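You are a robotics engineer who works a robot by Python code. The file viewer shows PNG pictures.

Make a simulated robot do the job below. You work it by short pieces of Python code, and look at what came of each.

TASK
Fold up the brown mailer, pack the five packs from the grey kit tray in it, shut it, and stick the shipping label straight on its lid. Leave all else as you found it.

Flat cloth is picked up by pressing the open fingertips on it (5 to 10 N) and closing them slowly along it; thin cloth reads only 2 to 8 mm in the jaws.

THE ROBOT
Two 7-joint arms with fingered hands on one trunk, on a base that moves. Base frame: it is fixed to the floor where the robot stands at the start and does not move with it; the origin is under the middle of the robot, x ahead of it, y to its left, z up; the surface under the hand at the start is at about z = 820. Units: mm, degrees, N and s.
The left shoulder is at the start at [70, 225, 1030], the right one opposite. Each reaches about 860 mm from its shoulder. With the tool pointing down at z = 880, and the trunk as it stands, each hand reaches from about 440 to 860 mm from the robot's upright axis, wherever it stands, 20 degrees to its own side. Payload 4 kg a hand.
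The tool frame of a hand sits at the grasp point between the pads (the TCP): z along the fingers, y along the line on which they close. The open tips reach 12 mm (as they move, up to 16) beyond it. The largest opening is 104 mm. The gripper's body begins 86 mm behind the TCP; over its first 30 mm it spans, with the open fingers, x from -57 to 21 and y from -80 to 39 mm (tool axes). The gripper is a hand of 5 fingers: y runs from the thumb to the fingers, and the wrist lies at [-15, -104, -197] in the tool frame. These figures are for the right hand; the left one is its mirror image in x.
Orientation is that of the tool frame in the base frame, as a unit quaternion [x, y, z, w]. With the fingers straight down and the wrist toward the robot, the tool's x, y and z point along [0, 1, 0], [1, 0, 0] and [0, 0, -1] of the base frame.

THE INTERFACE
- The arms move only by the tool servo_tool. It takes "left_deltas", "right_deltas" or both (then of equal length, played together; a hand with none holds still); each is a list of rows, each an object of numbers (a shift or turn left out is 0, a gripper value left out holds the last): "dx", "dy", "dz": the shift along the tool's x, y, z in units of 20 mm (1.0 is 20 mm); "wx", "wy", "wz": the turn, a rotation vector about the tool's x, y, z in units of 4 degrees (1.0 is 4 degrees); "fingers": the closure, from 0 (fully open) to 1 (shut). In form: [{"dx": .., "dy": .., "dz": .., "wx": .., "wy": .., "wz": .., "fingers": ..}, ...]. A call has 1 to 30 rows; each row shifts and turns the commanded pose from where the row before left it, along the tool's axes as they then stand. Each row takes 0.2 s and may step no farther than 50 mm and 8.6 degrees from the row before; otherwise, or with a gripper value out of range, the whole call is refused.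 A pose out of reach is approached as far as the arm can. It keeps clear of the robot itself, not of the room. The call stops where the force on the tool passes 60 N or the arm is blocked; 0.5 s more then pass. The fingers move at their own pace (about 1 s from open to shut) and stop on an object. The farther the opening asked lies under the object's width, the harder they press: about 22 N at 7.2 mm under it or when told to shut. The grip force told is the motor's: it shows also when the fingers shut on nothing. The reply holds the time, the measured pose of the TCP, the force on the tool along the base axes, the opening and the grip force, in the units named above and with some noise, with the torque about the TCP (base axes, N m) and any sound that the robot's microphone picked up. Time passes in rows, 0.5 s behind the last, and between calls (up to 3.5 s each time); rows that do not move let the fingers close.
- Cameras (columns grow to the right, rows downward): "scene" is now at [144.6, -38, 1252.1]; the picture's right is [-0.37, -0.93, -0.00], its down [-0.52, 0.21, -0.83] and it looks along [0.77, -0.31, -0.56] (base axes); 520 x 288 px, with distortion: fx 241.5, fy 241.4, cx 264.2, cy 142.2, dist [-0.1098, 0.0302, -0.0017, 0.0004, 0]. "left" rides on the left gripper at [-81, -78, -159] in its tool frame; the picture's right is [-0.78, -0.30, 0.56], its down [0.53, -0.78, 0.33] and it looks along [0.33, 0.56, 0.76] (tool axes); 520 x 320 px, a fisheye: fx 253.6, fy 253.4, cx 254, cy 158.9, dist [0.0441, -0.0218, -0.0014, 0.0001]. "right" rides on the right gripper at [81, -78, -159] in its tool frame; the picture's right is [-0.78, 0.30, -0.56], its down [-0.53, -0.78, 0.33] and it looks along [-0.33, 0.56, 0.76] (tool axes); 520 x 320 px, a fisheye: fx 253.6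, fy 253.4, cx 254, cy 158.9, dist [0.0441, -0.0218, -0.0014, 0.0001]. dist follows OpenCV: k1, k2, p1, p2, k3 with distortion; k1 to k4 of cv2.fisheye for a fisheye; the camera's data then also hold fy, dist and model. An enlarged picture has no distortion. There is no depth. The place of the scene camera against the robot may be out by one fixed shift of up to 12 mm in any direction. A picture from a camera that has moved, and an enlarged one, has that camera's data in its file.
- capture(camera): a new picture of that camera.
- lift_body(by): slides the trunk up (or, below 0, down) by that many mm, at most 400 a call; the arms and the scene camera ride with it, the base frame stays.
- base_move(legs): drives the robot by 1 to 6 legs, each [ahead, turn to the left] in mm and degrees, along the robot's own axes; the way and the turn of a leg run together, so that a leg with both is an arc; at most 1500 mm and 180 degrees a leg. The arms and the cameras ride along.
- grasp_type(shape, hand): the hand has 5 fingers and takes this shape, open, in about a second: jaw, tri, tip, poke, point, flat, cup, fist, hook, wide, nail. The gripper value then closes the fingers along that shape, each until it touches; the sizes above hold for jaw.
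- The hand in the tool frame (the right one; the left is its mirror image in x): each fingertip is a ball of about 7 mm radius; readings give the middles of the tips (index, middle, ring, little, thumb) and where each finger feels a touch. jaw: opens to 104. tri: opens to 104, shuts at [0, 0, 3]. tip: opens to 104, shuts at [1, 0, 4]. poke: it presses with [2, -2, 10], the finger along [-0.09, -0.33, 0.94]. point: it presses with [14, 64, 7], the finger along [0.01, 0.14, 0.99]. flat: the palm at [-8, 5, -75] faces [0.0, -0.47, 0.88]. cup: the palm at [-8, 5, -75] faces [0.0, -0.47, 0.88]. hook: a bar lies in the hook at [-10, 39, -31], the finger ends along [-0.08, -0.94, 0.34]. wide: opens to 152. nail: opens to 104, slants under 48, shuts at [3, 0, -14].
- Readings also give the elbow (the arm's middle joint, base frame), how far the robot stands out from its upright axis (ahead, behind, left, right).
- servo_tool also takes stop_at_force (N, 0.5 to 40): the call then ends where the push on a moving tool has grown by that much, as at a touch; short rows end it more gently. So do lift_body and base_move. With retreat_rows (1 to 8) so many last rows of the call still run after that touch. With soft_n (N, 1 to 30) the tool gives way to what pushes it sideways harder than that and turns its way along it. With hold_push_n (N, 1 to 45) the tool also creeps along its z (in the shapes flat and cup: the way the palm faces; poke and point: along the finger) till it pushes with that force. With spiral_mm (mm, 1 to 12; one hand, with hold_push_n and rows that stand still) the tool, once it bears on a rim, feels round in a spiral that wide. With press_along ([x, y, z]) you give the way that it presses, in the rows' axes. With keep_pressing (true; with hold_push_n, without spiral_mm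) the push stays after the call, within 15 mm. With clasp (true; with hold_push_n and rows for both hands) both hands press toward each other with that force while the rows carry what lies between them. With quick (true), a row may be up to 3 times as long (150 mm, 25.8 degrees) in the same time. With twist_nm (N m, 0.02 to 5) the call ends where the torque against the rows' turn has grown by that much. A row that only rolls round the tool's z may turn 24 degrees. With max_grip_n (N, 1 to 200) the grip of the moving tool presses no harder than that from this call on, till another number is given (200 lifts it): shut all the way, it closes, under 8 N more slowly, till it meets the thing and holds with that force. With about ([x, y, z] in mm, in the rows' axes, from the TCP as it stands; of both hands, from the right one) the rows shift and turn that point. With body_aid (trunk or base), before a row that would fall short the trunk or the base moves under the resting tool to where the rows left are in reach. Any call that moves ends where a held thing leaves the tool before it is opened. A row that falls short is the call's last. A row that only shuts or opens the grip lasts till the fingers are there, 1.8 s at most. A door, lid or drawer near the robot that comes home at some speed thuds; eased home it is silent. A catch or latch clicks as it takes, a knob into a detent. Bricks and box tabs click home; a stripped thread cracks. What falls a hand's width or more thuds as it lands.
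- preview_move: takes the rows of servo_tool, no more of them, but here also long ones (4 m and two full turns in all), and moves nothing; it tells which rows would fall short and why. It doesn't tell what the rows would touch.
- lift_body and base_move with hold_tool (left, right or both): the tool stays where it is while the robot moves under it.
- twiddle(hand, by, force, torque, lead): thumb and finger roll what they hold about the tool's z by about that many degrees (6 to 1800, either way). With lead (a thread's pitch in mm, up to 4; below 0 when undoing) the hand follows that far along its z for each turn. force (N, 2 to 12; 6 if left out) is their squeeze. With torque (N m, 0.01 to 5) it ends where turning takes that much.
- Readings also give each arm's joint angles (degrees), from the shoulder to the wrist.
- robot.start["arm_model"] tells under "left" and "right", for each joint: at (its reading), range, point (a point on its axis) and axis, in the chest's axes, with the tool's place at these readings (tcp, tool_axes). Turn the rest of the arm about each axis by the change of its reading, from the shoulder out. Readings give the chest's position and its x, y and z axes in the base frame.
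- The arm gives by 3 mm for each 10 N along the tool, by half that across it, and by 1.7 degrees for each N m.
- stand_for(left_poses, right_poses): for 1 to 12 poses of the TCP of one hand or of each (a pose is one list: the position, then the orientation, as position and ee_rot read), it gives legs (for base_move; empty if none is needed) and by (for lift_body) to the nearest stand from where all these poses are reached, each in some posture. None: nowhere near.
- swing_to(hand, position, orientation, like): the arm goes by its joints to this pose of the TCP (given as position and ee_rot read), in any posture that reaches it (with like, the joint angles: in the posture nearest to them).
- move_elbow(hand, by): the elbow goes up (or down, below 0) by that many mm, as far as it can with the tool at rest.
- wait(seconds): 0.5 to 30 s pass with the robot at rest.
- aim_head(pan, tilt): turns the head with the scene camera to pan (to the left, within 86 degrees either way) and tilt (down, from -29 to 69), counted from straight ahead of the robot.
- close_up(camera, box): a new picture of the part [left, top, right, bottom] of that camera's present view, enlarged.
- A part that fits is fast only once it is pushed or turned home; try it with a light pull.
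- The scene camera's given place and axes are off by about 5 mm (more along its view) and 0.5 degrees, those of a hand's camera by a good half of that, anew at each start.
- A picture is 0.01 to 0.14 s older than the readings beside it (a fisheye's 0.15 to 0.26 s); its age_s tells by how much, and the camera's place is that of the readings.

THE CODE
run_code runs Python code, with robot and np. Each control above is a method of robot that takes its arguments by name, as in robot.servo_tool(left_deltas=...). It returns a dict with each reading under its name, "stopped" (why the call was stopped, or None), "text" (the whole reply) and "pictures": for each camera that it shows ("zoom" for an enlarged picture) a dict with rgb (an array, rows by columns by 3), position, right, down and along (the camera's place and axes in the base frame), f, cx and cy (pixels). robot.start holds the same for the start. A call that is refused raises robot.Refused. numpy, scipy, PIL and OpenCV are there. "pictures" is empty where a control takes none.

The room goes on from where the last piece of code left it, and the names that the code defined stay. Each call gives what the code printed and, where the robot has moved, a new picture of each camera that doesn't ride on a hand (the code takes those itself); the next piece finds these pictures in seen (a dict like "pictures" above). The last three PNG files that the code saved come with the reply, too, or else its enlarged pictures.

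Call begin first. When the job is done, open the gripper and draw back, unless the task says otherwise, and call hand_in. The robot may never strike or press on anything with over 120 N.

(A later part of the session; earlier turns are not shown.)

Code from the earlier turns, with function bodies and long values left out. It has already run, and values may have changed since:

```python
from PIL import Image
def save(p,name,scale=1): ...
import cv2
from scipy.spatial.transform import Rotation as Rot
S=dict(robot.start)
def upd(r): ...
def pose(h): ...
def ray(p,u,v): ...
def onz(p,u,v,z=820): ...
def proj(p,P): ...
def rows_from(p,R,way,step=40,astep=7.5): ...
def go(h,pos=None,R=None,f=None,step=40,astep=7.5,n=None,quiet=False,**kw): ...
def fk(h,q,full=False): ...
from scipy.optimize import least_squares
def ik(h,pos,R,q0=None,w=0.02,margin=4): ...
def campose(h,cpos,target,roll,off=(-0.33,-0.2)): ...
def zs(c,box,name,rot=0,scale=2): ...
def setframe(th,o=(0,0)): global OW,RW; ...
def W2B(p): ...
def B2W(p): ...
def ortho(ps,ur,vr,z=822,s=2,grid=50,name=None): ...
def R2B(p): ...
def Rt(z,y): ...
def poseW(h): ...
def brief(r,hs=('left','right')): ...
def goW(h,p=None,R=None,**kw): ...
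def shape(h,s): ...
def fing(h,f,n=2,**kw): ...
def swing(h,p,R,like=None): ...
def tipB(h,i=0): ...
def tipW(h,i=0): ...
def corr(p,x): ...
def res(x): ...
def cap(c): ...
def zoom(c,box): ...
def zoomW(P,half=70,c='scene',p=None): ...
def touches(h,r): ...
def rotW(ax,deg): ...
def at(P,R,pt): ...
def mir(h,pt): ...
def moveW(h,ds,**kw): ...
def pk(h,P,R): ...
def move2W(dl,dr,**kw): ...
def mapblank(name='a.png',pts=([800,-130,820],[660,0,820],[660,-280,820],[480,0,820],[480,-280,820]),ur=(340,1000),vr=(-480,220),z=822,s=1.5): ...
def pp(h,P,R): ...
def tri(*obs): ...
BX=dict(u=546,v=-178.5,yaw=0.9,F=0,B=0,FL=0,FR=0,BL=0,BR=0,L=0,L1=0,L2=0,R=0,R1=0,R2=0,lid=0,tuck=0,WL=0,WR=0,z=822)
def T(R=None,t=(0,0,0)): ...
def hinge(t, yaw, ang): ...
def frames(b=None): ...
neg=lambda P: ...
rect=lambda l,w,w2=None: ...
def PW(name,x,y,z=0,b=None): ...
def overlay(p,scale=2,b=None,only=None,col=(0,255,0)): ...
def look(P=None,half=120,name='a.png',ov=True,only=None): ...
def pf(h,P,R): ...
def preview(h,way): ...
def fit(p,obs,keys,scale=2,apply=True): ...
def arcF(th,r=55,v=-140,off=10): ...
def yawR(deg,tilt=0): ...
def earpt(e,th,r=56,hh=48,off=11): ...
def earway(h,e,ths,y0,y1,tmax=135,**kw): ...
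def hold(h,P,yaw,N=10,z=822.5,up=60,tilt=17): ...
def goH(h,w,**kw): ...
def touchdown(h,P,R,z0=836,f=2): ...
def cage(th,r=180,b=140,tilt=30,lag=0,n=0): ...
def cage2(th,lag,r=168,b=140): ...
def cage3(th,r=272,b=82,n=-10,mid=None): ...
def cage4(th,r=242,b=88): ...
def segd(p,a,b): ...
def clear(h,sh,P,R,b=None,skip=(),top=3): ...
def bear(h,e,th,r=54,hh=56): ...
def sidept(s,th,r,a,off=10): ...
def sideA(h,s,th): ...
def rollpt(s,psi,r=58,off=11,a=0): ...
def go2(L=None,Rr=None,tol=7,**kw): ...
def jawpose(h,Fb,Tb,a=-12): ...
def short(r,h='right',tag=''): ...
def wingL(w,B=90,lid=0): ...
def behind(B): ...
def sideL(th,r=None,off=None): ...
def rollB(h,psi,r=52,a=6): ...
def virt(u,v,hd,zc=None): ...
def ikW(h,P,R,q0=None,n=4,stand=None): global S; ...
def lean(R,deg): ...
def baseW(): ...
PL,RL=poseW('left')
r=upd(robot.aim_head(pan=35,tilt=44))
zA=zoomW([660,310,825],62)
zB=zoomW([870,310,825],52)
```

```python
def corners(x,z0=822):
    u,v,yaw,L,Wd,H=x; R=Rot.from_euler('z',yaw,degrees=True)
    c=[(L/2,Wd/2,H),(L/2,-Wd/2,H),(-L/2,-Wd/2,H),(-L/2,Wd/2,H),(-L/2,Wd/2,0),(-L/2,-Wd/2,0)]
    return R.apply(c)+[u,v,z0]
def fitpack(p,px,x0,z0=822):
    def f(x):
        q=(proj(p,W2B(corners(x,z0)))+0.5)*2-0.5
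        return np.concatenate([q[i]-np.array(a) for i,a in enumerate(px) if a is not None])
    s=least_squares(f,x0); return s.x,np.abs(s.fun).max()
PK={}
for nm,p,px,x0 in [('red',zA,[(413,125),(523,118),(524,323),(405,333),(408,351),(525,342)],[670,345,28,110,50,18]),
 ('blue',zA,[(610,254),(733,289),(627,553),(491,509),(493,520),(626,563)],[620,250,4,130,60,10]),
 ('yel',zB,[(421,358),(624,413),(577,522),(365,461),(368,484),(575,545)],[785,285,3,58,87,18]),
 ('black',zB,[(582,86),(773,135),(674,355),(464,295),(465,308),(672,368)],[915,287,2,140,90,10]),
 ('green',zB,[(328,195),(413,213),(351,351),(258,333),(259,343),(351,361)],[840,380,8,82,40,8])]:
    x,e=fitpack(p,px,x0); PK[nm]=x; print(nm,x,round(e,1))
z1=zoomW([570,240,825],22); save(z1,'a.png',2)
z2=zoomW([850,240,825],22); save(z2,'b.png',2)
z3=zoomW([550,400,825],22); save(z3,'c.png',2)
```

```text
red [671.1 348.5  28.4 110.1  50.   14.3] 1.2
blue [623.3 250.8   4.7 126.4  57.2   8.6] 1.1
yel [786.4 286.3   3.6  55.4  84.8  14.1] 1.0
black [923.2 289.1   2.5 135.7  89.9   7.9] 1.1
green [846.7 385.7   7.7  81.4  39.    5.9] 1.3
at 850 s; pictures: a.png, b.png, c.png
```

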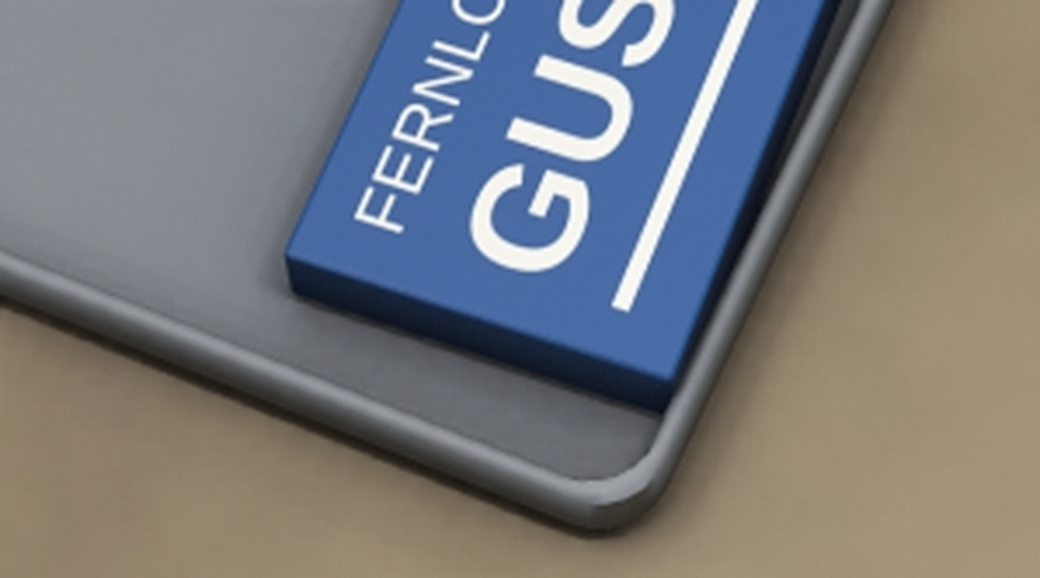

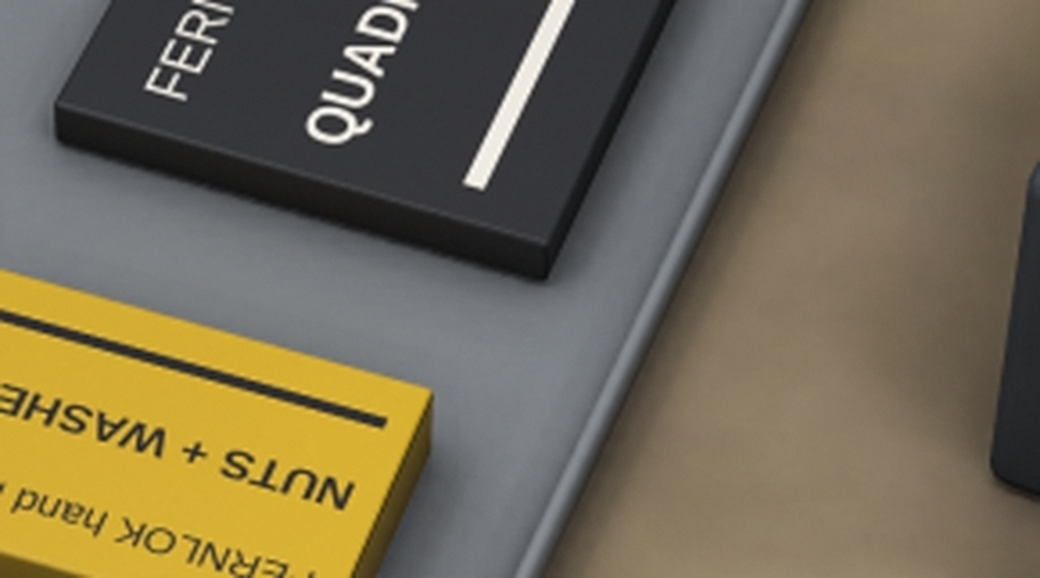

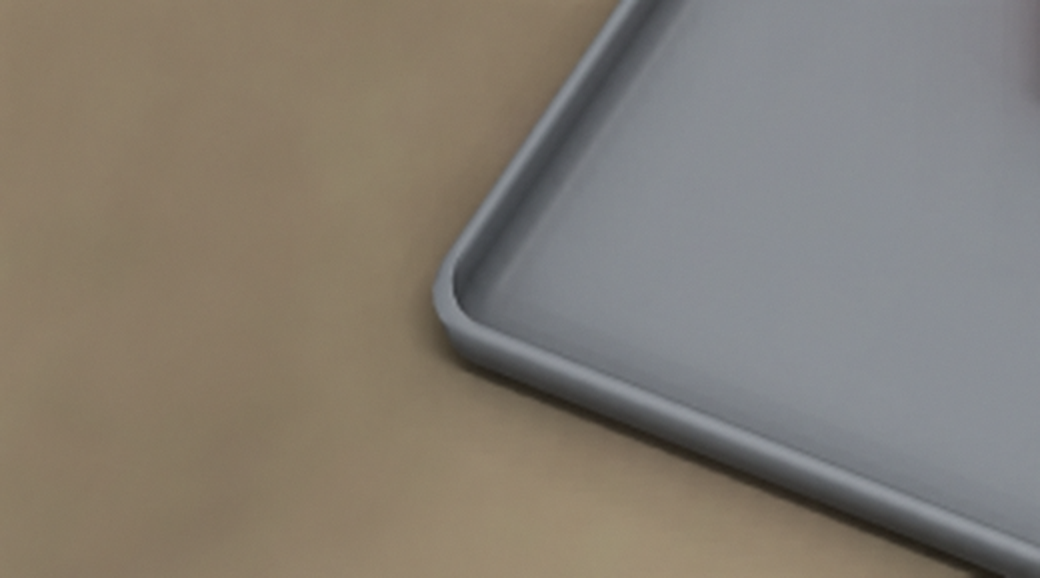

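```python
print(ikW('right',[280,-440,980],yawR(30)))
goH('right',[([380,-340,990],yawR(35,5)),([280,-440,980],yawR(30))],quiet=True,step=45,tol=12)
print(S['right_joint angles'],B2W(S['right_elbow']))
goH('left',[([620,400,960],yawR(-30,5)),([690,310,940],lean(yawR(-87.5),0))],quiet=True,step=45,tol=12)
r=shape('left','tri'); print(S['left_fingertips'],S['left_opening'],S['left_joint angles'])
for f in (0.0,0.12,0.45,0.6):
    r=fing('left',f,2,max_grip_n=15); print(f,S['left_opening'],S['left_fingertips'])
r=fing('left',0.0,2)
p=cap('left'); save(p,'a.png',2)
```

```text
(array([ 11., 112., -76., 126.,  38.,  11.,  20.]), 0.0, 0.0, 18)
[7.5, 112.2, -73.6, 125.6, 44.6, 12.5, 13.5] [  73.9 -534.3 1462.2]
[[-8.7, 58.2, 2.5], [8.7, 58.7, 2.6], [25.3, -6.6, -49.8], [35.7, -9.4, -57.0], [-0.8, -59.4, 1.2]] 94.9 [24.1, 53.8, -22.2, 69.9, 93.9, -79.5, -84.8]
0.0 95.0 [[-8.7, 58.2, 2.5], [8.7, 58.7, 2.6], [25.1, -8.7, -54.8], [35.2, -7.3, -62.1], [-0.4, -59.0, 1.0]]
0.12 91.2 [[-8.2, 53.6, 3.1], [8.8, 53.6, 4.2], [26.0, -6.7, -54.9], [35.2, -7.3, -62.1], [0.1, -52.0, 3.2]]
0.45 57.8 [[-9.9, 36.0, 4.2], [8.9, 36.3, 3.3], [26.0, -6.7, -54.9], [36.9, -8.4, -61.4], [-0.6, -37.3, 3.4]]
0.6 42.2 [[-9.3, 27.7, 3.9], [9.0, 28.1, 3.5], [26.0, -6.7, -54.9], [35.5, -8.6, -61.9], [0.0, -28.8, 3.4]]
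at 869 s; pictures: scene, a.png
```

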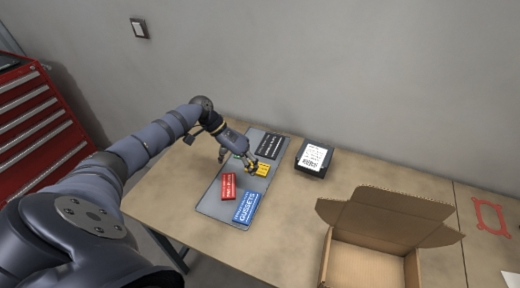

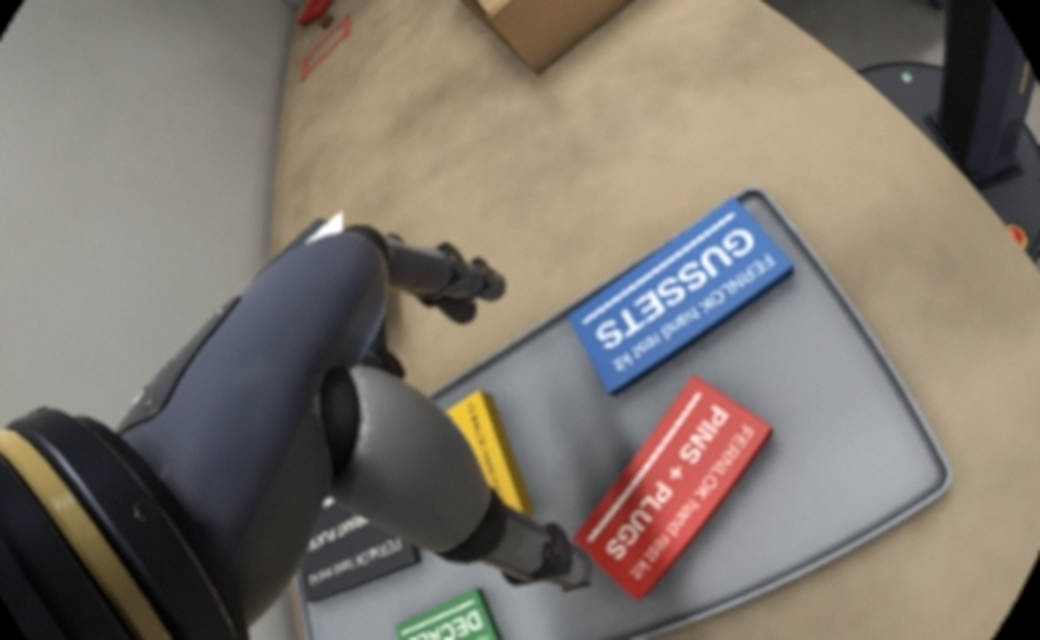

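```python
r=upd(robot.lift_body(by=-90,hold_tool='both')); brief(r); print(S['chest position'])
r=upd(robot.base_move(legs=[[135,0]])); brief(r); print(baseW())
x=PK['black']; Rg=yawR(-90+x[2])
print(ikW('left',[x[0],x[1],832],Rg,n=2))
goH('left',[([x[0]-3,x[1]+2,880],Rg)],quiet=True,step=40)
print(S['left_joint angles'])
r=upd(robot.aim_head(pan=35,tilt=44))
z=zoomW([920,290,840],50); 
def drawpack(p,x,scale=2,im=None,col=(0,255,0),z0=822):
    im=np.array(Image.fromarray(p['rgb']).resize((int(p['rgb'].shape[1]*scale),int(p['rgb'].shape[0]*scale)),Image.LANCZOS)) if im is None else im
    c=corners(x,z0)[:4]; pts=np.concatenate([np.linspace(c[i],c[(i+1)%4],8) for i in range(4)])
    q=((proj(p,W2B(pts))+0.5)*scale-0.5).round().astype(np.int32); cv2.polylines(im,[q],True,col,1); return im
Image.fromarray(drawpack(z,x)).save('a.png')
p=cap('left'); Image.fromarray(drawpack(p,x)).save('b.png')
```

```text
t=873.2 stop=
  left W=[687.1 314.2 939.4] F=[-0.6 -0.3  0. ] T=[-0.01, 0.02, 0.02] open=96.3 g=0.0
  right W=[ 281.2 -439.   977.9] F=[-0.6 -0.5  0.2] T=[0.01, 0.01, -0.02] open=0.0 g=0.0
[118.4, -37.6, 1264.1]
t=874.7 stop=
  left W=[817.2 286.1 940.9] F=[ 0.  -0.1  0.2] T=[-0.04, -0.05, 0.01] open=96.3 g=0.0
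  right W=[ 409.2 -467.2  979.6] F=[ 0.2  0.5 -0.5] T=[-0.03, 0.01, -0.02] open=0.0 g=0.0
[253.9 -27.6 -11.9]
(array([  61.,   32.,  -34.,    8.,   84.,  -82., -113.]), 2.7, 1.2, 6)
[55.9, 39.2, -30.8, 27.8, 84.0, -88.6, -100.9]
at 878 s; pictures: scene, a.png, b.png
```

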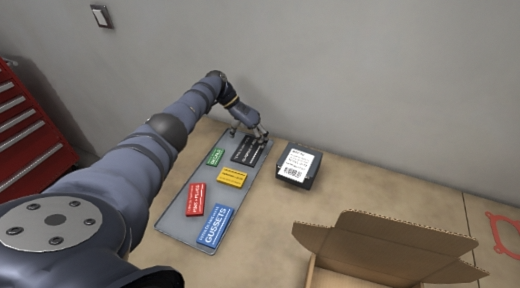

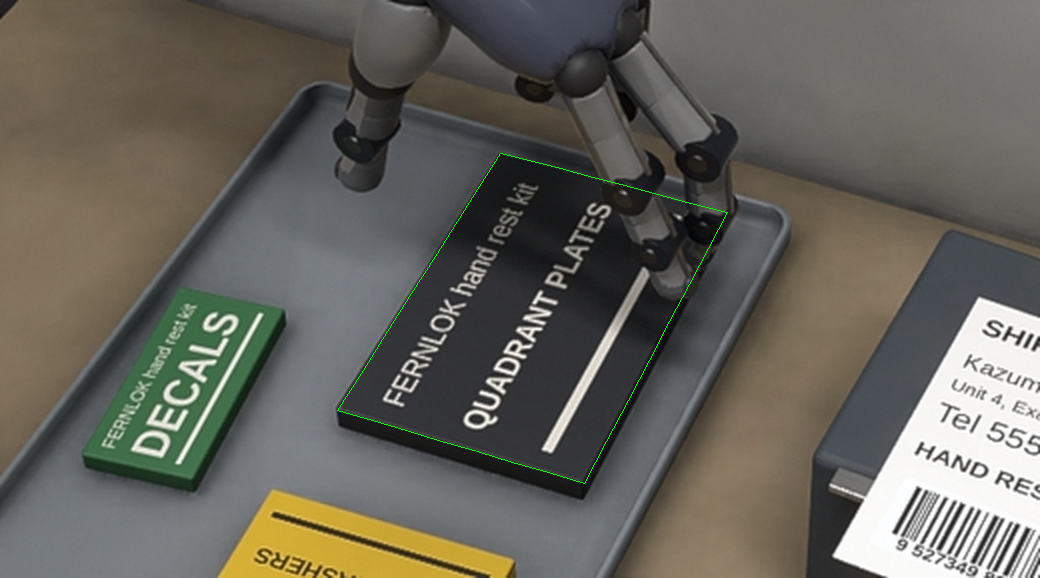

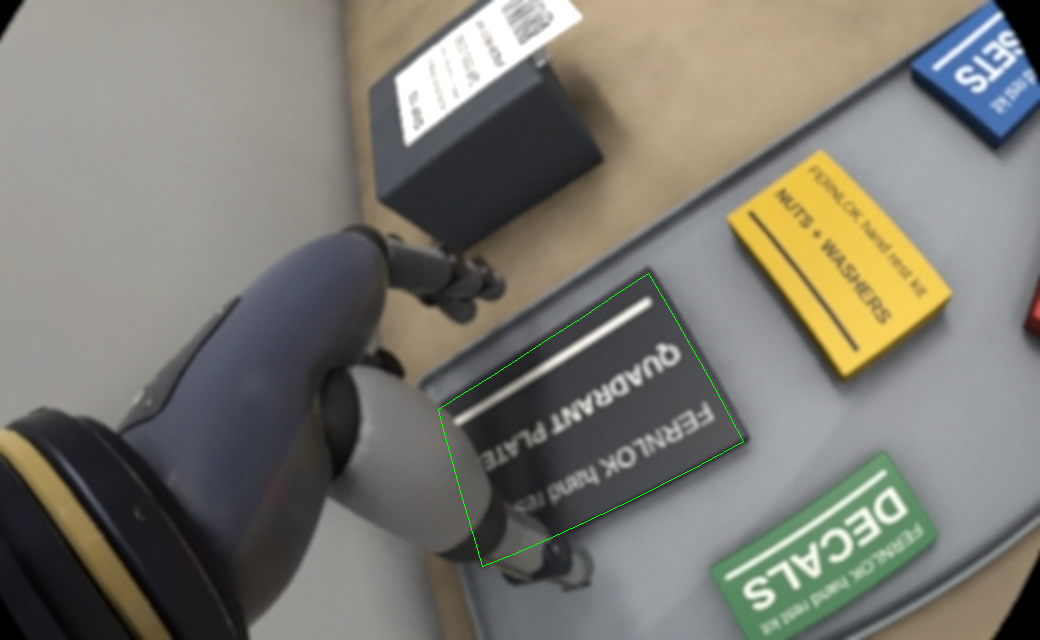

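```python
r=upd(robot.lift_body(by=-50,hold_tool='both')); brief(r); print(S['chest position'])
Rg=yawR(-90+x[2],0.4)
goH('left',[([x[0]-2,x[1]+1.5,848],Rg)],quiet=True,step=40)
r=moveW('left',[[0,0,-1.5]]*14,stop_at_force=2); short(r,'left')
print([tipW('left',i) for i in (0,1,4)])
z=zoomW([920,290,840],40); save(z,'a.png',2)
p=cap('left'); save(p,'b.png',2)
```

```text
t=881.8 stop=
  left W=[920.1 292.4 879. ] F=[0.4 0.9 0.4] T=[0.01, 0.0, 0.01] open=96.3 g=0.1
  right W=[ 411.2 -466.   979.1] F=[-0.3  0.  -0.8] T=[-0.01, -0.01, -0.02] open=0.0 g=0.1
[235.9, -102.3, 1214.3]
 [924.1 291.9 833.4] F [ 0.1 -1.   0.4] op 96.2 g 0.1 left_touch: [-, [13.9, 62.4, 12.2], -, -, -] ["stopped in row 11 (left hand): the force on the tool changed by as much as was asked; the commanded pose now lies on the row's line, as far along as the tool got"]
[array([917.5, 232.8, 830.3]), array([935.9, 233.2, 829.7]), array([920.9, 350.5, 831.9])]
at 886 s; pictures: scene, a.png, b.png
```

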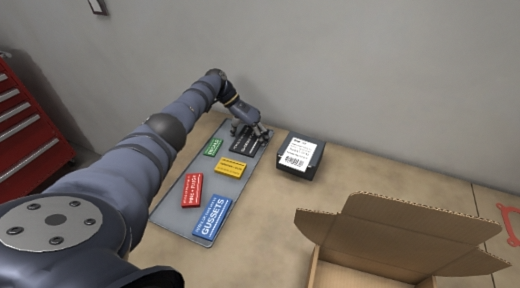

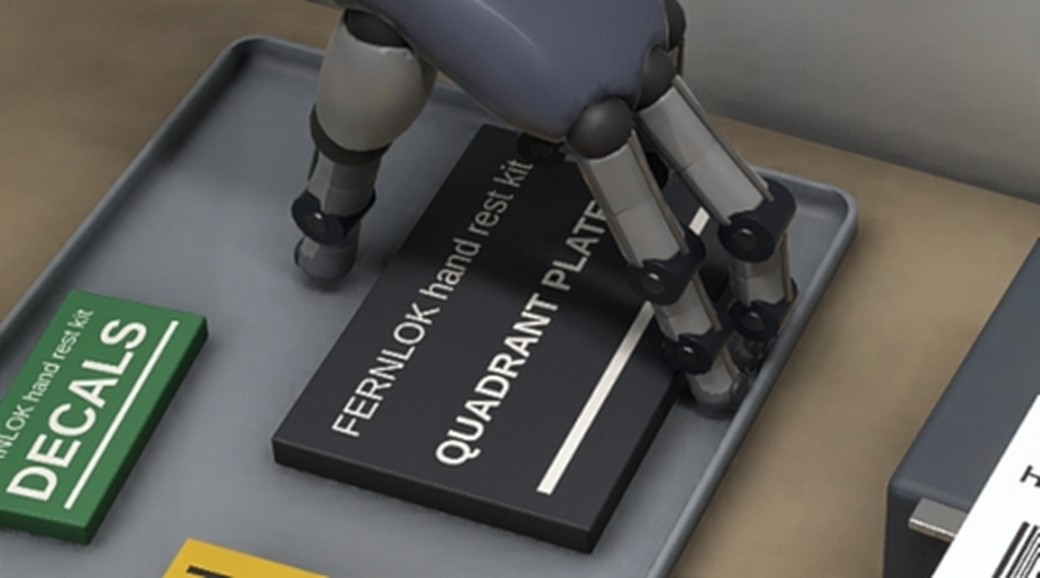

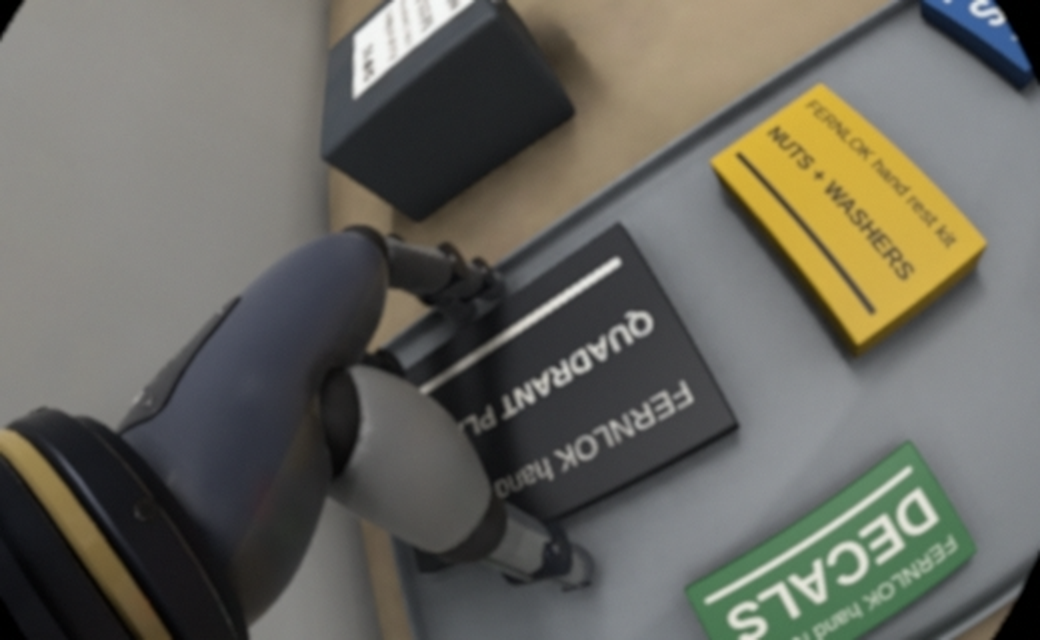

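```python
r=upd(robot.servo_tool(left_deltas=[{}]*5,hold_push_n=4)); short(r,'left'); print([tipW('left',i) for i in (0,1,4)])
r=upd(robot.servo_tool(left_deltas=[{'fingers':0.4}]+[{}]*4,hold_push_n=4,max_grip_n=10)); short(r,'left'); print([tipW('left',i) for i in (0,1,4)])
r=moveW('left',[[0,0,4]]*5+[[0,0,0]]*3); short(r,'left'); print([tipW('left',i) for i in (0,1,4)])
z=zoomW([920,290,850],40); save(z,'a.png',2)
p=cap('left'); save(p,'b.png',2)
```

```text
[922.3 290.3 834.3] F [-0.3  0.2  2.6] op 96.3 g 0.1 left_touch: [-, [9.8, 62.0, 12.0], -, -, -] []
[array([915.9, 231.3, 831.6]), array([934.3, 231.7, 831.1]), array([919. , 348.9, 832.4])]
 [922.2 288.8 834.9] F [-0.3 -0.5  4.1] op 82.3 g 9.7 left_touch: [[-9.3, 45.5, 2.0], [9.4, 50.1, 8.3], -, -, [-0.1, -45.7, 3.2]] []
[array([916.2, 238.3, 832.5]), array([934.1, 237.7, 832. ]), array([919.7, 337.2, 831.2])]
 [922.  290.6 852. ] F [ 0.4  0.2 -3.3] op 82.2 g 10.0 left_touch: [[-8.9, 47.1, 2.2], [9.4, 45.7, 4.1], -, -, [0.8, -43.4, 1.9]] []
[array([915.8, 240.2, 849.3]), array([933.4, 240.6, 848.5]), array([919.7, 339.1, 848.6])]
at 893 s; pictures: scene, a.png, b.png
```

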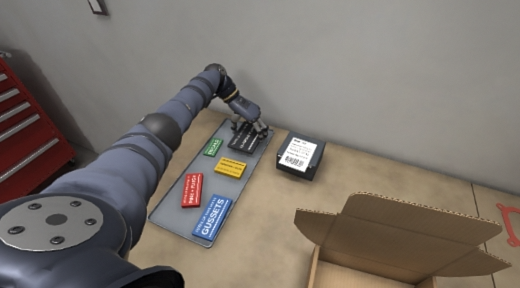

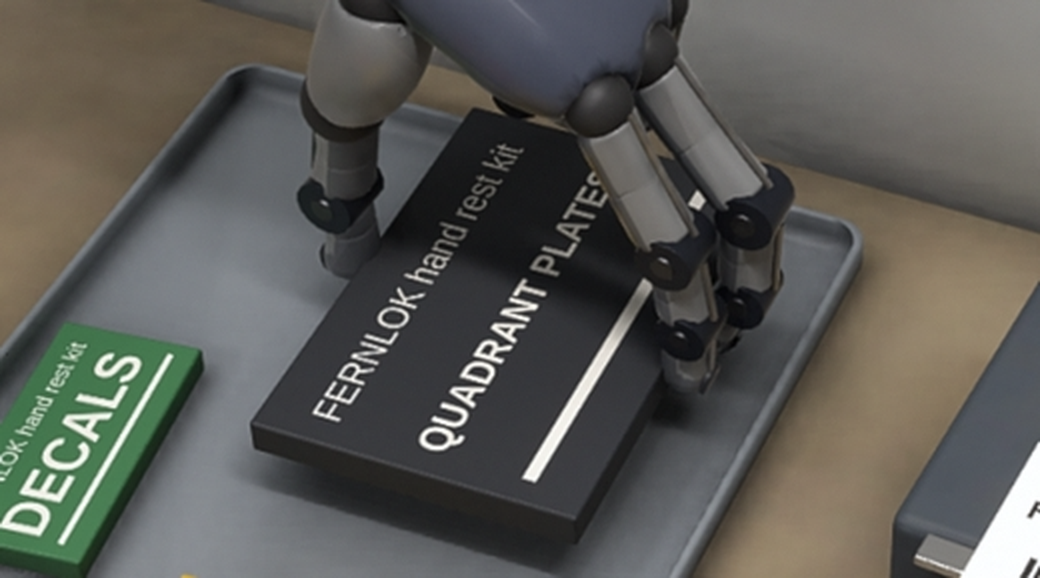

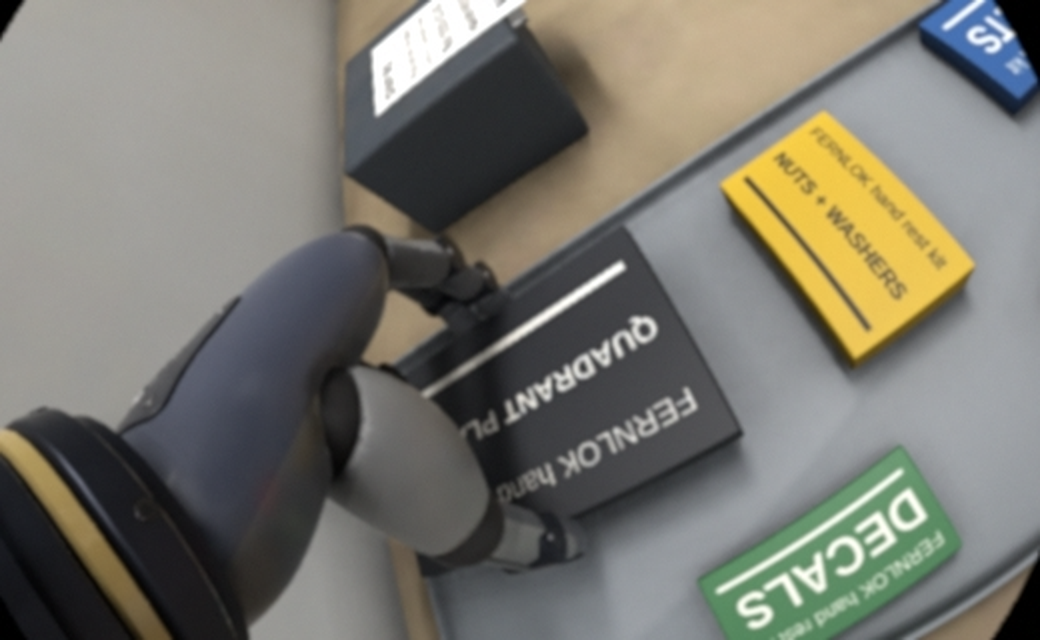

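```python
r=upd(robot.servo_tool(left_deltas=[{'fingers':0.41}]+[{}]*5,max_grip_n=16)); short(r,'left')
Rg=poseW('left')[1]
r=goH('left',[([915,290,880],Rg),([860,280,890],Rg)],quiet=True,step=15); short(r,'left')
r=upd(robot.base_move(legs=[[-140,0]])); short(r,'left'); print(baseW())
r=upd(robot.lift_body(by=140,hold_tool='both')); short(r,'left'); print(S['chest position'])
r=upd(robot.aim_head(pan=15,tilt=50))
p=cap('left'); save(p,'b.png',2)
```

```text
[922.1 290.5 851.9] F [ 0.   0.1 -3.3] op 83.1 g 16.4 left_touch: [[-9.0, 45.4, 2.8], [9.3, 46.2, 4.4], -, -, [0.0, -44.2, 2.0]] []
 [859.6 279.9 890.2] F [ 0.2  0.3 -4.2] op 83.2 g 16.2 left_touch: [[-9.5, 45.2, 3.2], [8.5, 45.6, 3.7], -, -, [0.3, -43.3, 2.2]] []
 [725.2 310.7 889.9] F [ 0.2  0.4 -2.9] op 83.2 g 16.1 left_touch: [[-9.2, 44.3, 2.9], [8.9, 45.7, 4.1], -, -, [0.2, -44.0, 1.9]] []
[119.5   1.6 -11.5]
 [724.7 309.4 891.5] F [-0.3 -0.7 -3.1] op 81.7 g 15.8 left_touch: [[-8.9, 46.9, 2.9], [9.6, 45.6, 4.2], -, -, [0.9, -44.5, 1.8]] []
[117.1, -35.6, 1355.7]
at 902 s; pictures: scene, b.png
```

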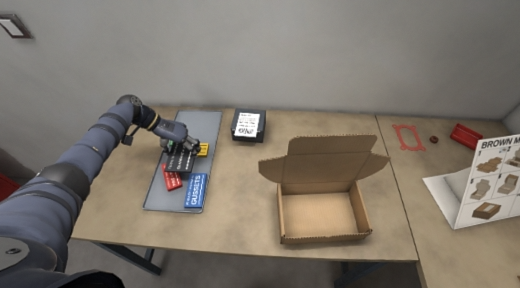

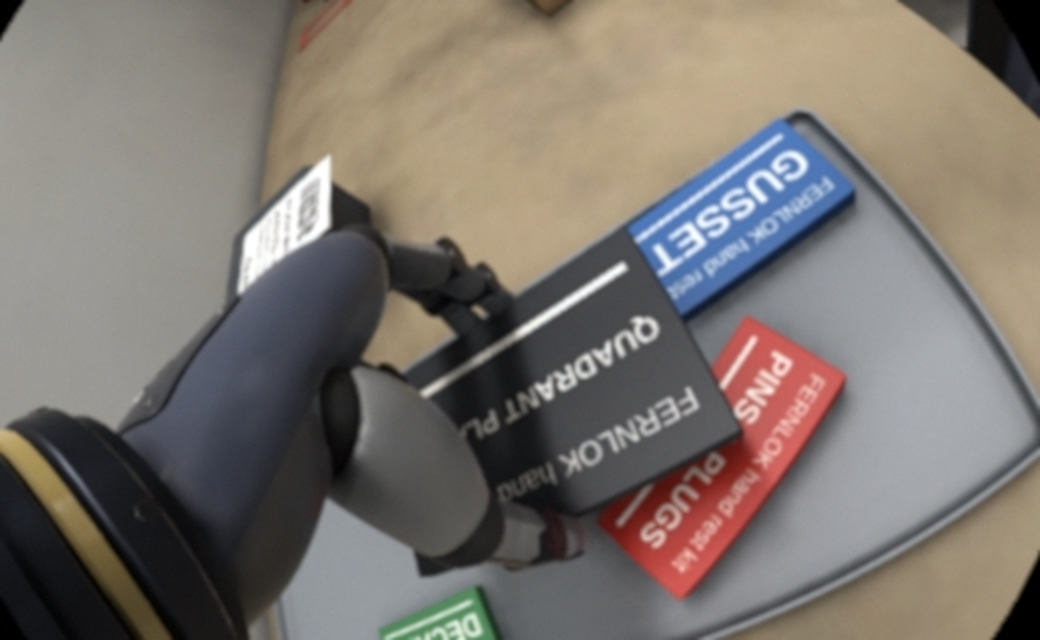

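```python
def inbox(a,b,z): return PW('base',a,b,z-BX['z'])
Rb=yawR(BX['yaw'],0.4)
way=[([620,220,915],yawR(-40,0.4)),([540,120,925],Rb),(inbox(-12,150,925),Rb),(inbox(-5,0,925),Rb)]
preview('left',way+[(inbox(0,0,836),Rb)])
z=look(half=100,name='a.png')
r=goH('left',way,quiet=True,step=22,astep=6); short(r,'left'); print(S['left_joint angles'])
z=look(half=100,name='b.png',ov=False)
p=cap('left'); Image.fromarray(overlay(p,2)).save('c.png')
```

```text
every row is in reach
left fingertips at the last pose, as now bent (base frame): [[530.0, -333.0, 832.0], [535.0, -316.0, 832.0], [484.0, -289.0, 902.0], [485.0, -277.0, 907.0], [435.0, -304.0, 833.0]]
 [ 551.7 -152.   924.5] F [ 0.7  0.5 -3.3] op 80.8 g 15.8 left_touch: [[-9.2, 46.0, 2.9], [9.6, 45.7, 3.4], -, -, [-0.2, -44.2, 1.9]] []
[20.1, -4.9, -56.9, 92.2, -21.8, -96.1, 70.2]
at 908 s; pictures: scene, a.png, b.png, c.png
```

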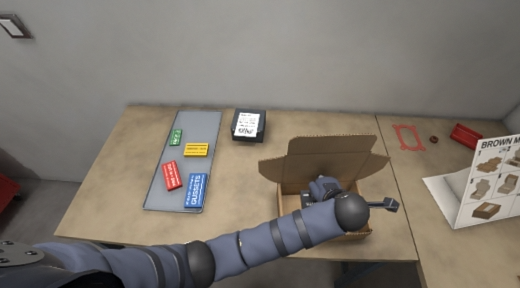

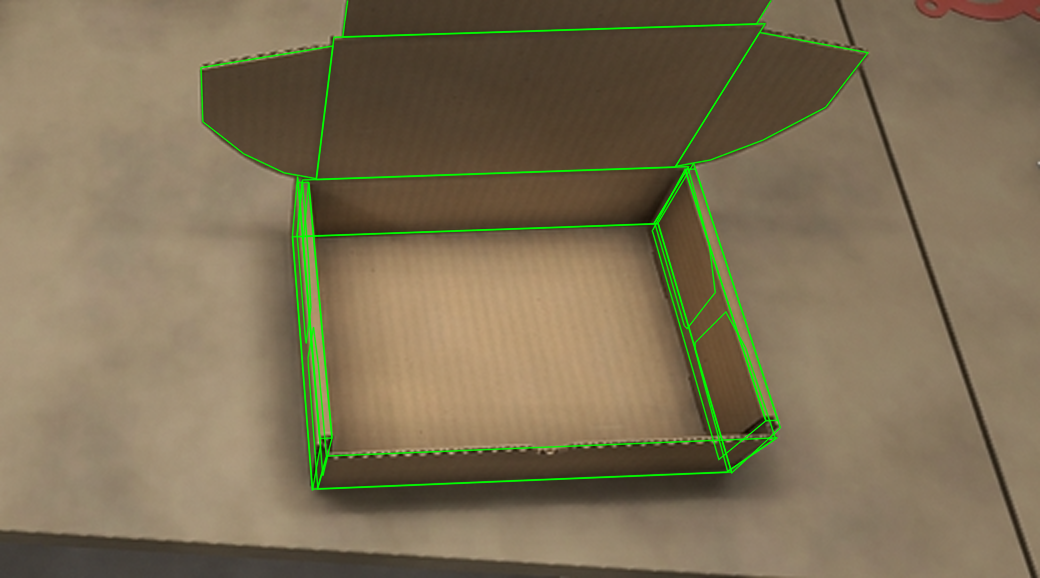

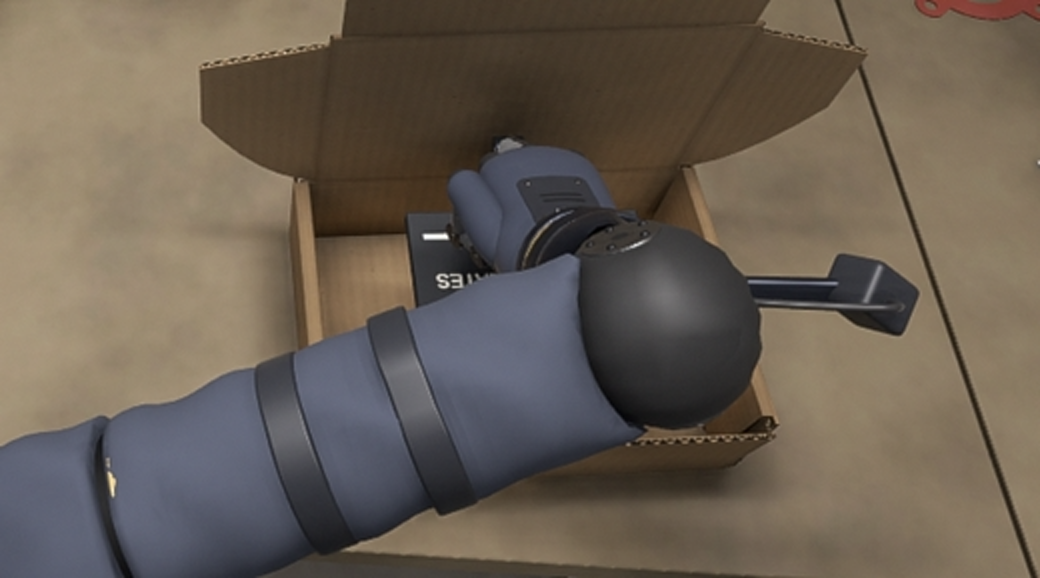

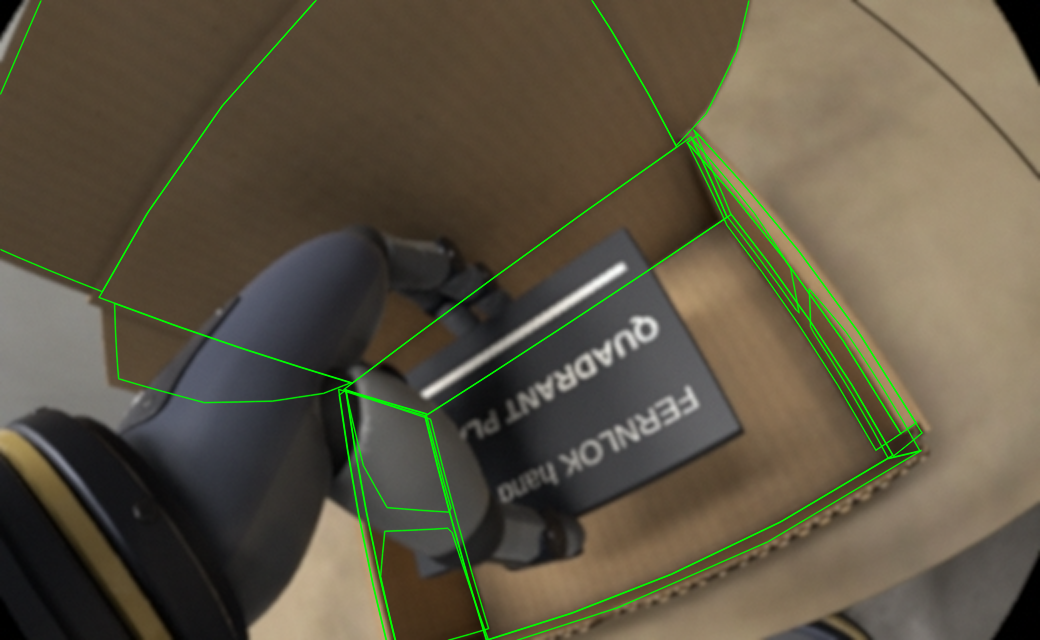

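```python
r=goH('left',[(inbox(-1,0,890),Rb)],quiet=True,step=12); short(r,'left')
r=goH('left',[(inbox(-1,0,848),Rb)],quiet=True,step=8,stop_at_force=3); short(r,'left')
if not r['stopped']:
    r=moveW('left',[[0,0,-2]]*12,stop_at_force=4); short(r,'left')
    r=fing('left',0.04,3); short(r,'left')
    r=moveW('left',[[0,0,5],[0,0,10],[0,0,15],[0,0,20],[0,0,20],[0,0,20]]); short(r,'left')
p=cap('left'); Image.fromarray(overlay(p,2)).save('c.png')
```

```text
[ 555.  -147.8  889.6] F [-0.1  0.2 -3.2] op 80.7 g 15.8 left_touch: [[-9.4, 46.2, 3.5], [8.4, 46.0, 3.7], -, -, [-0.6, -44.3, 1.5]] []
 [ 556.  -149.6  848.5] F [ 0.4  0.2 -4.7] op 80.0 g 15.7 left_touch: [[-8.0, 45.7, 2.7], [8.4, 45.7, 4.3], -, -, [-0.1, -44.5, 2.3]] []
 [ 556.2 -150.   834.7] F [ 0.5 -0.4 -2.2] op 79.7 g 15.7 left_touch: [[-9.3, 46.2, 2.8], [9.2, 47.4, 5.1], -, -, [-0.4, -43.7, 2.2]] ["stopped in row 10 (left hand): the force on the tool changed by as much as was asked; the commanded pose now lies on the row's line, as far along as the tool got"]
 [ 556.3 -149.1  833.3] F [ 0.1 -0.1 -0.2] op 92.7 g 0.0 None []
 [ 556.2 -149.5  924. ] F [-0.1  0.4 -0.2] op 92.7 g 0.0 None []
at 921 s; pictures: scene, c.png
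```

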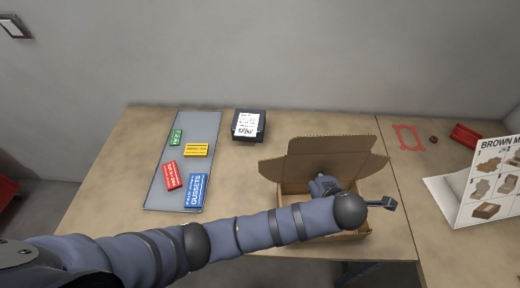

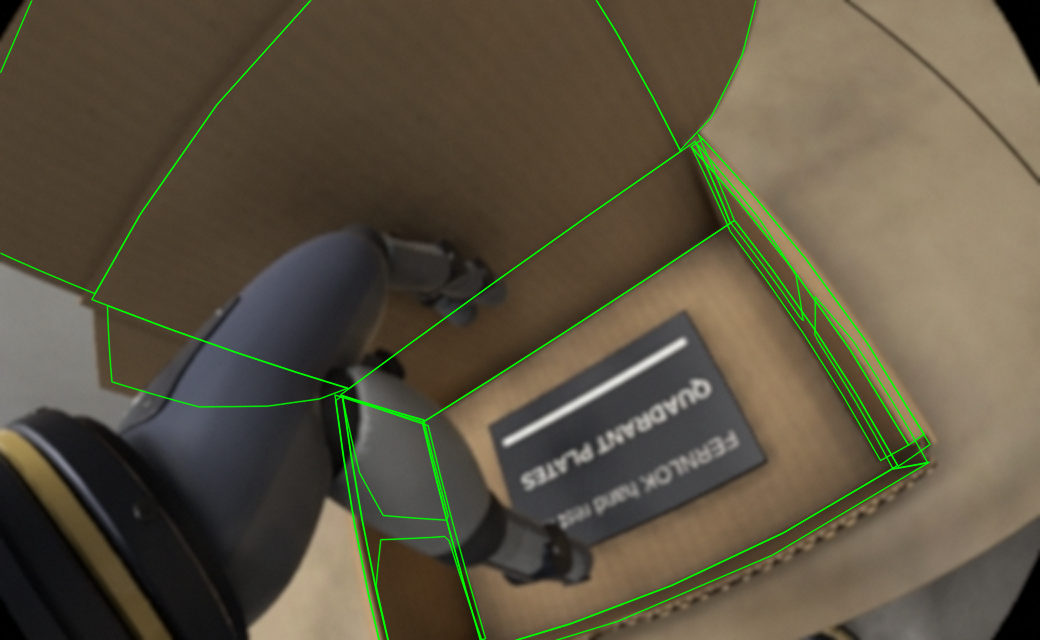

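```python
def leavebox(z=925):
    return goH('left',[(inbox(-14,0,z),Rb),(inbox(-14,150,z),Rb),([540,120,z],Rb)],quiet=True,step=30)
def pick(P,hd,width,extra=14,N=14,up=25,tilt=0.2):
    R=yawR(hd,tilt); f=max(0,1-(width+extra)/104)
    goH('left',[([P[0],P[1],885],R,f),([P[0],P[1],850],R)],quiet=True,step=35,astep=8)
    r=moveW('left',[[0,0,-1.5]]*14,stop_at_force=2); short(r,'left')
    if poseW('left')[0][2]>838: raise RuntimeError('landed high')
    r=upd(robot.servo_tool(left_deltas=[{}]*4,hold_push_n=3))
    r=upd(robot.servo_tool(left_deltas=[{'fingers':min(1,1-(width-25)/104)}]+[{}]*4,hold_push_n=3,max_grip_n=N)); short(r,'left')
    r=moveW('left',[[0,0,up/5]]*5+[[0,0,0]]*3); short(r,'left'); return r
leavebox()
x=PK['red']
goH('left',[([620,220,915],yawR(-30))],quiet=True,step=40)
pick([x[0]-1,x[1]-1],-90+x[2],x[4])
z=zoomW([x[0],x[1],850],50); save(z,'a.png',2)
p=cap('left'); save(p,'b.png',2)
```

```text
[668.1 347.  836.4] F [ 0.5 -0.7  1. ] op 63.7 g 0.1 left_touch: [-, [12.6, 39.1, 12.3], -, -, -] ["stopped in row 13 (left hand): the force on the tool changed by as much as was asked; the commanded pose now lies on the row's line, as far along as the tool got"]
 [668.1 347.6 836.6] F [0.2 0.1 3. ] op 42.7 g 13.5 left_touch: [[-8.0, 23.5, 4.1], [8.5, 23.6, 4.1], -, -, [-0.8, -28.7, 4.2]] []
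 [667.5 347.8 860.9] F [ 0.5 -0.  -0.8] op 42.7 g 13.7 left_touch: [[-8.1, 22.8, 4.3], [8.7, 23.0, 4.2], -, -, [-0.2, -26.8, 2.8]] []
at 937 s; pictures: scene, a.png, b.png
```

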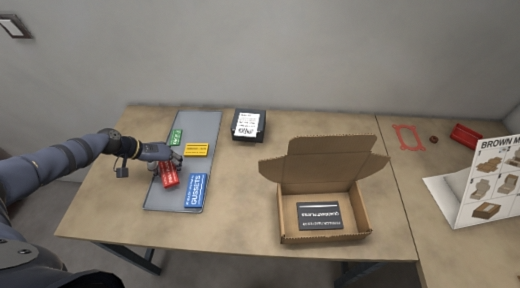

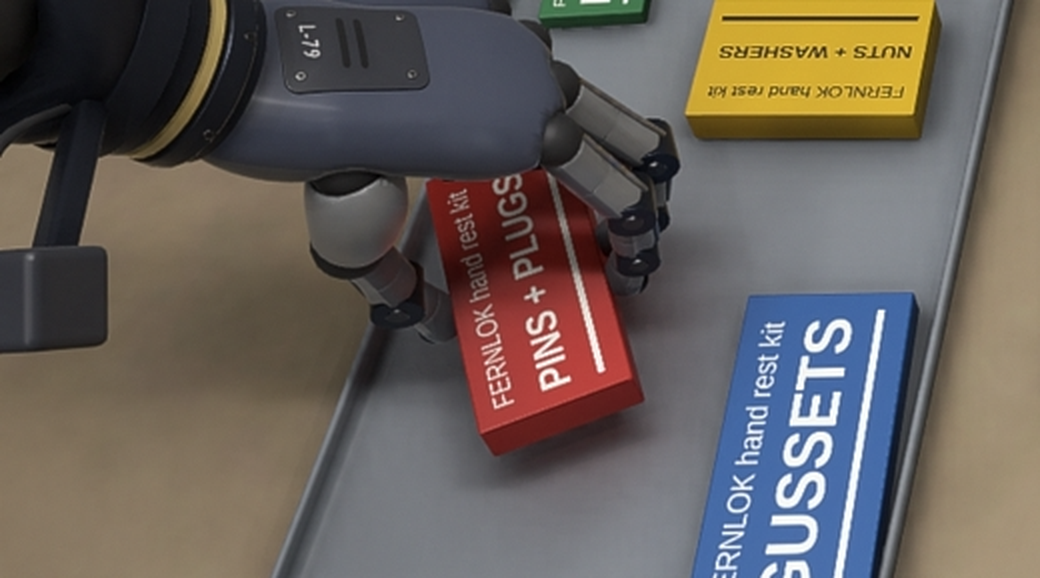

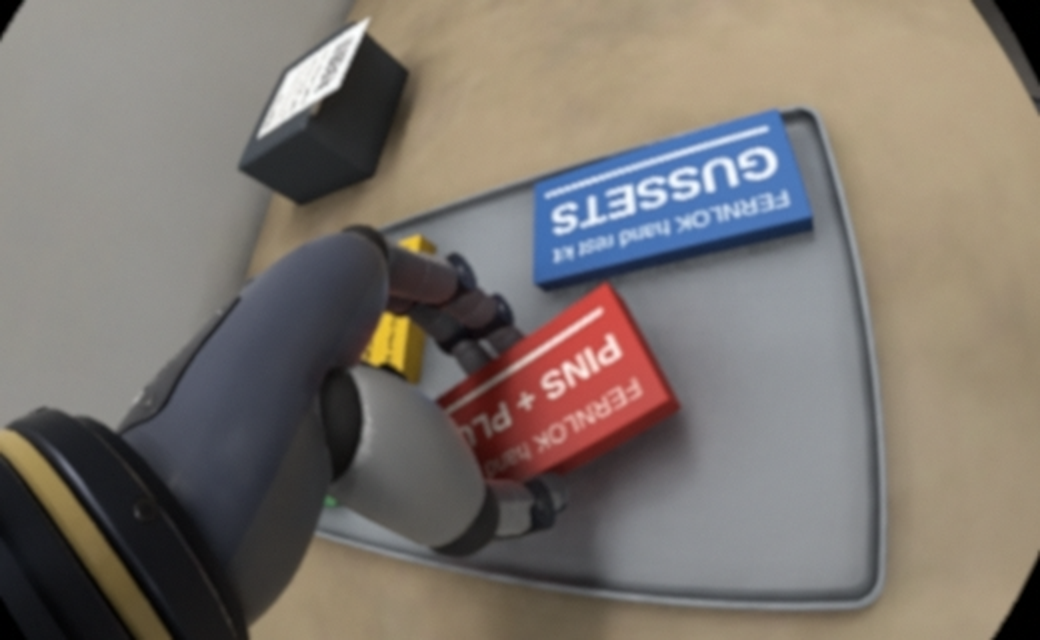

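```python
def tobox(z=925):
    P,R=poseW('left')
    return goH('left',[([P[0],P[1],890],R),([620,220,915],yawR(-35,0.2)),([540,120,z],Rb),(inbox(-12,150,z),Rb),(inbox(-5,0,z),Rb)],quiet=True,step=25,astep=6)
def place(a,b,ztop,width,extra=14):
    """ztop: top of what it lands on"""
    r=goH('left',[(inbox(a,b,915),Rb),(inbox(a,b,max(ztop+24,860)),Rb)],quiet=True,step=12); short(r,'left')
    r=moveW('left',[[0,0,-1.5]]*18,stop_at_force=2.5); short(r,'left')
    if not r['stopped']: raise RuntimeError('no touch')
    r=fing('left',max(0,1-(width+extra)/104),3); short(r,'left')
    dz=928-poseW('left')[0][2]
    r=moveW('left',[[0,0,5],[0,0,10]]+[[0,0,(dz-15)/4]]*4); short(r,'left')
r=tobox(); short(r,'left')
place(6,0,832,50)
p=cap('left'); save(p,'b.png',2)
leavebox()
z=look(half=100,name='a.png',ov=False)
```

```text
[ 553.7 -150.1  923.3] F [-0.  -0.3 -0.1] op 42.8 g 13.9 left_touch: [[-8.9, 23.5, 3.9], [9.0, 23.1, 2.7], -, -, [-0.1, -27.2, 2.8]] []
 [ 563.4 -149.   860.5] F [-0.6 -0.3 -0.6] op 42.8 g 13.9 left_touch: [[-9.0, 23.2, 4.1], [9.0, 23.2, 2.9], -, -, [-0.2, -27.2, 3.3]] []
 [ 562.3 -149.2  845.7] F [ 0.  -0.4  1.1] op 43.0 g 14.3 left_touch: [[-9.1, 23.1, 3.8], [8.8, 22.8, 3.3], -, -, [-0.6, -27.2, 3.4]] ["stopped in row 12 (left hand): the force on the tool changed by as much as was asked; the commanded pose now lies on the row's line, as far along as the tool got"]
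 [ 562.4 -149.3  845.5] F [-0.   0.2  0.6] op 64.4 g 0.0 None []
 [ 563.3 -148.6  927.3] F [-0.5 -1.3 -0.6] op 64.0 g 0.0 None []
at 954 s; pictures: scene, b.png, a.png
```

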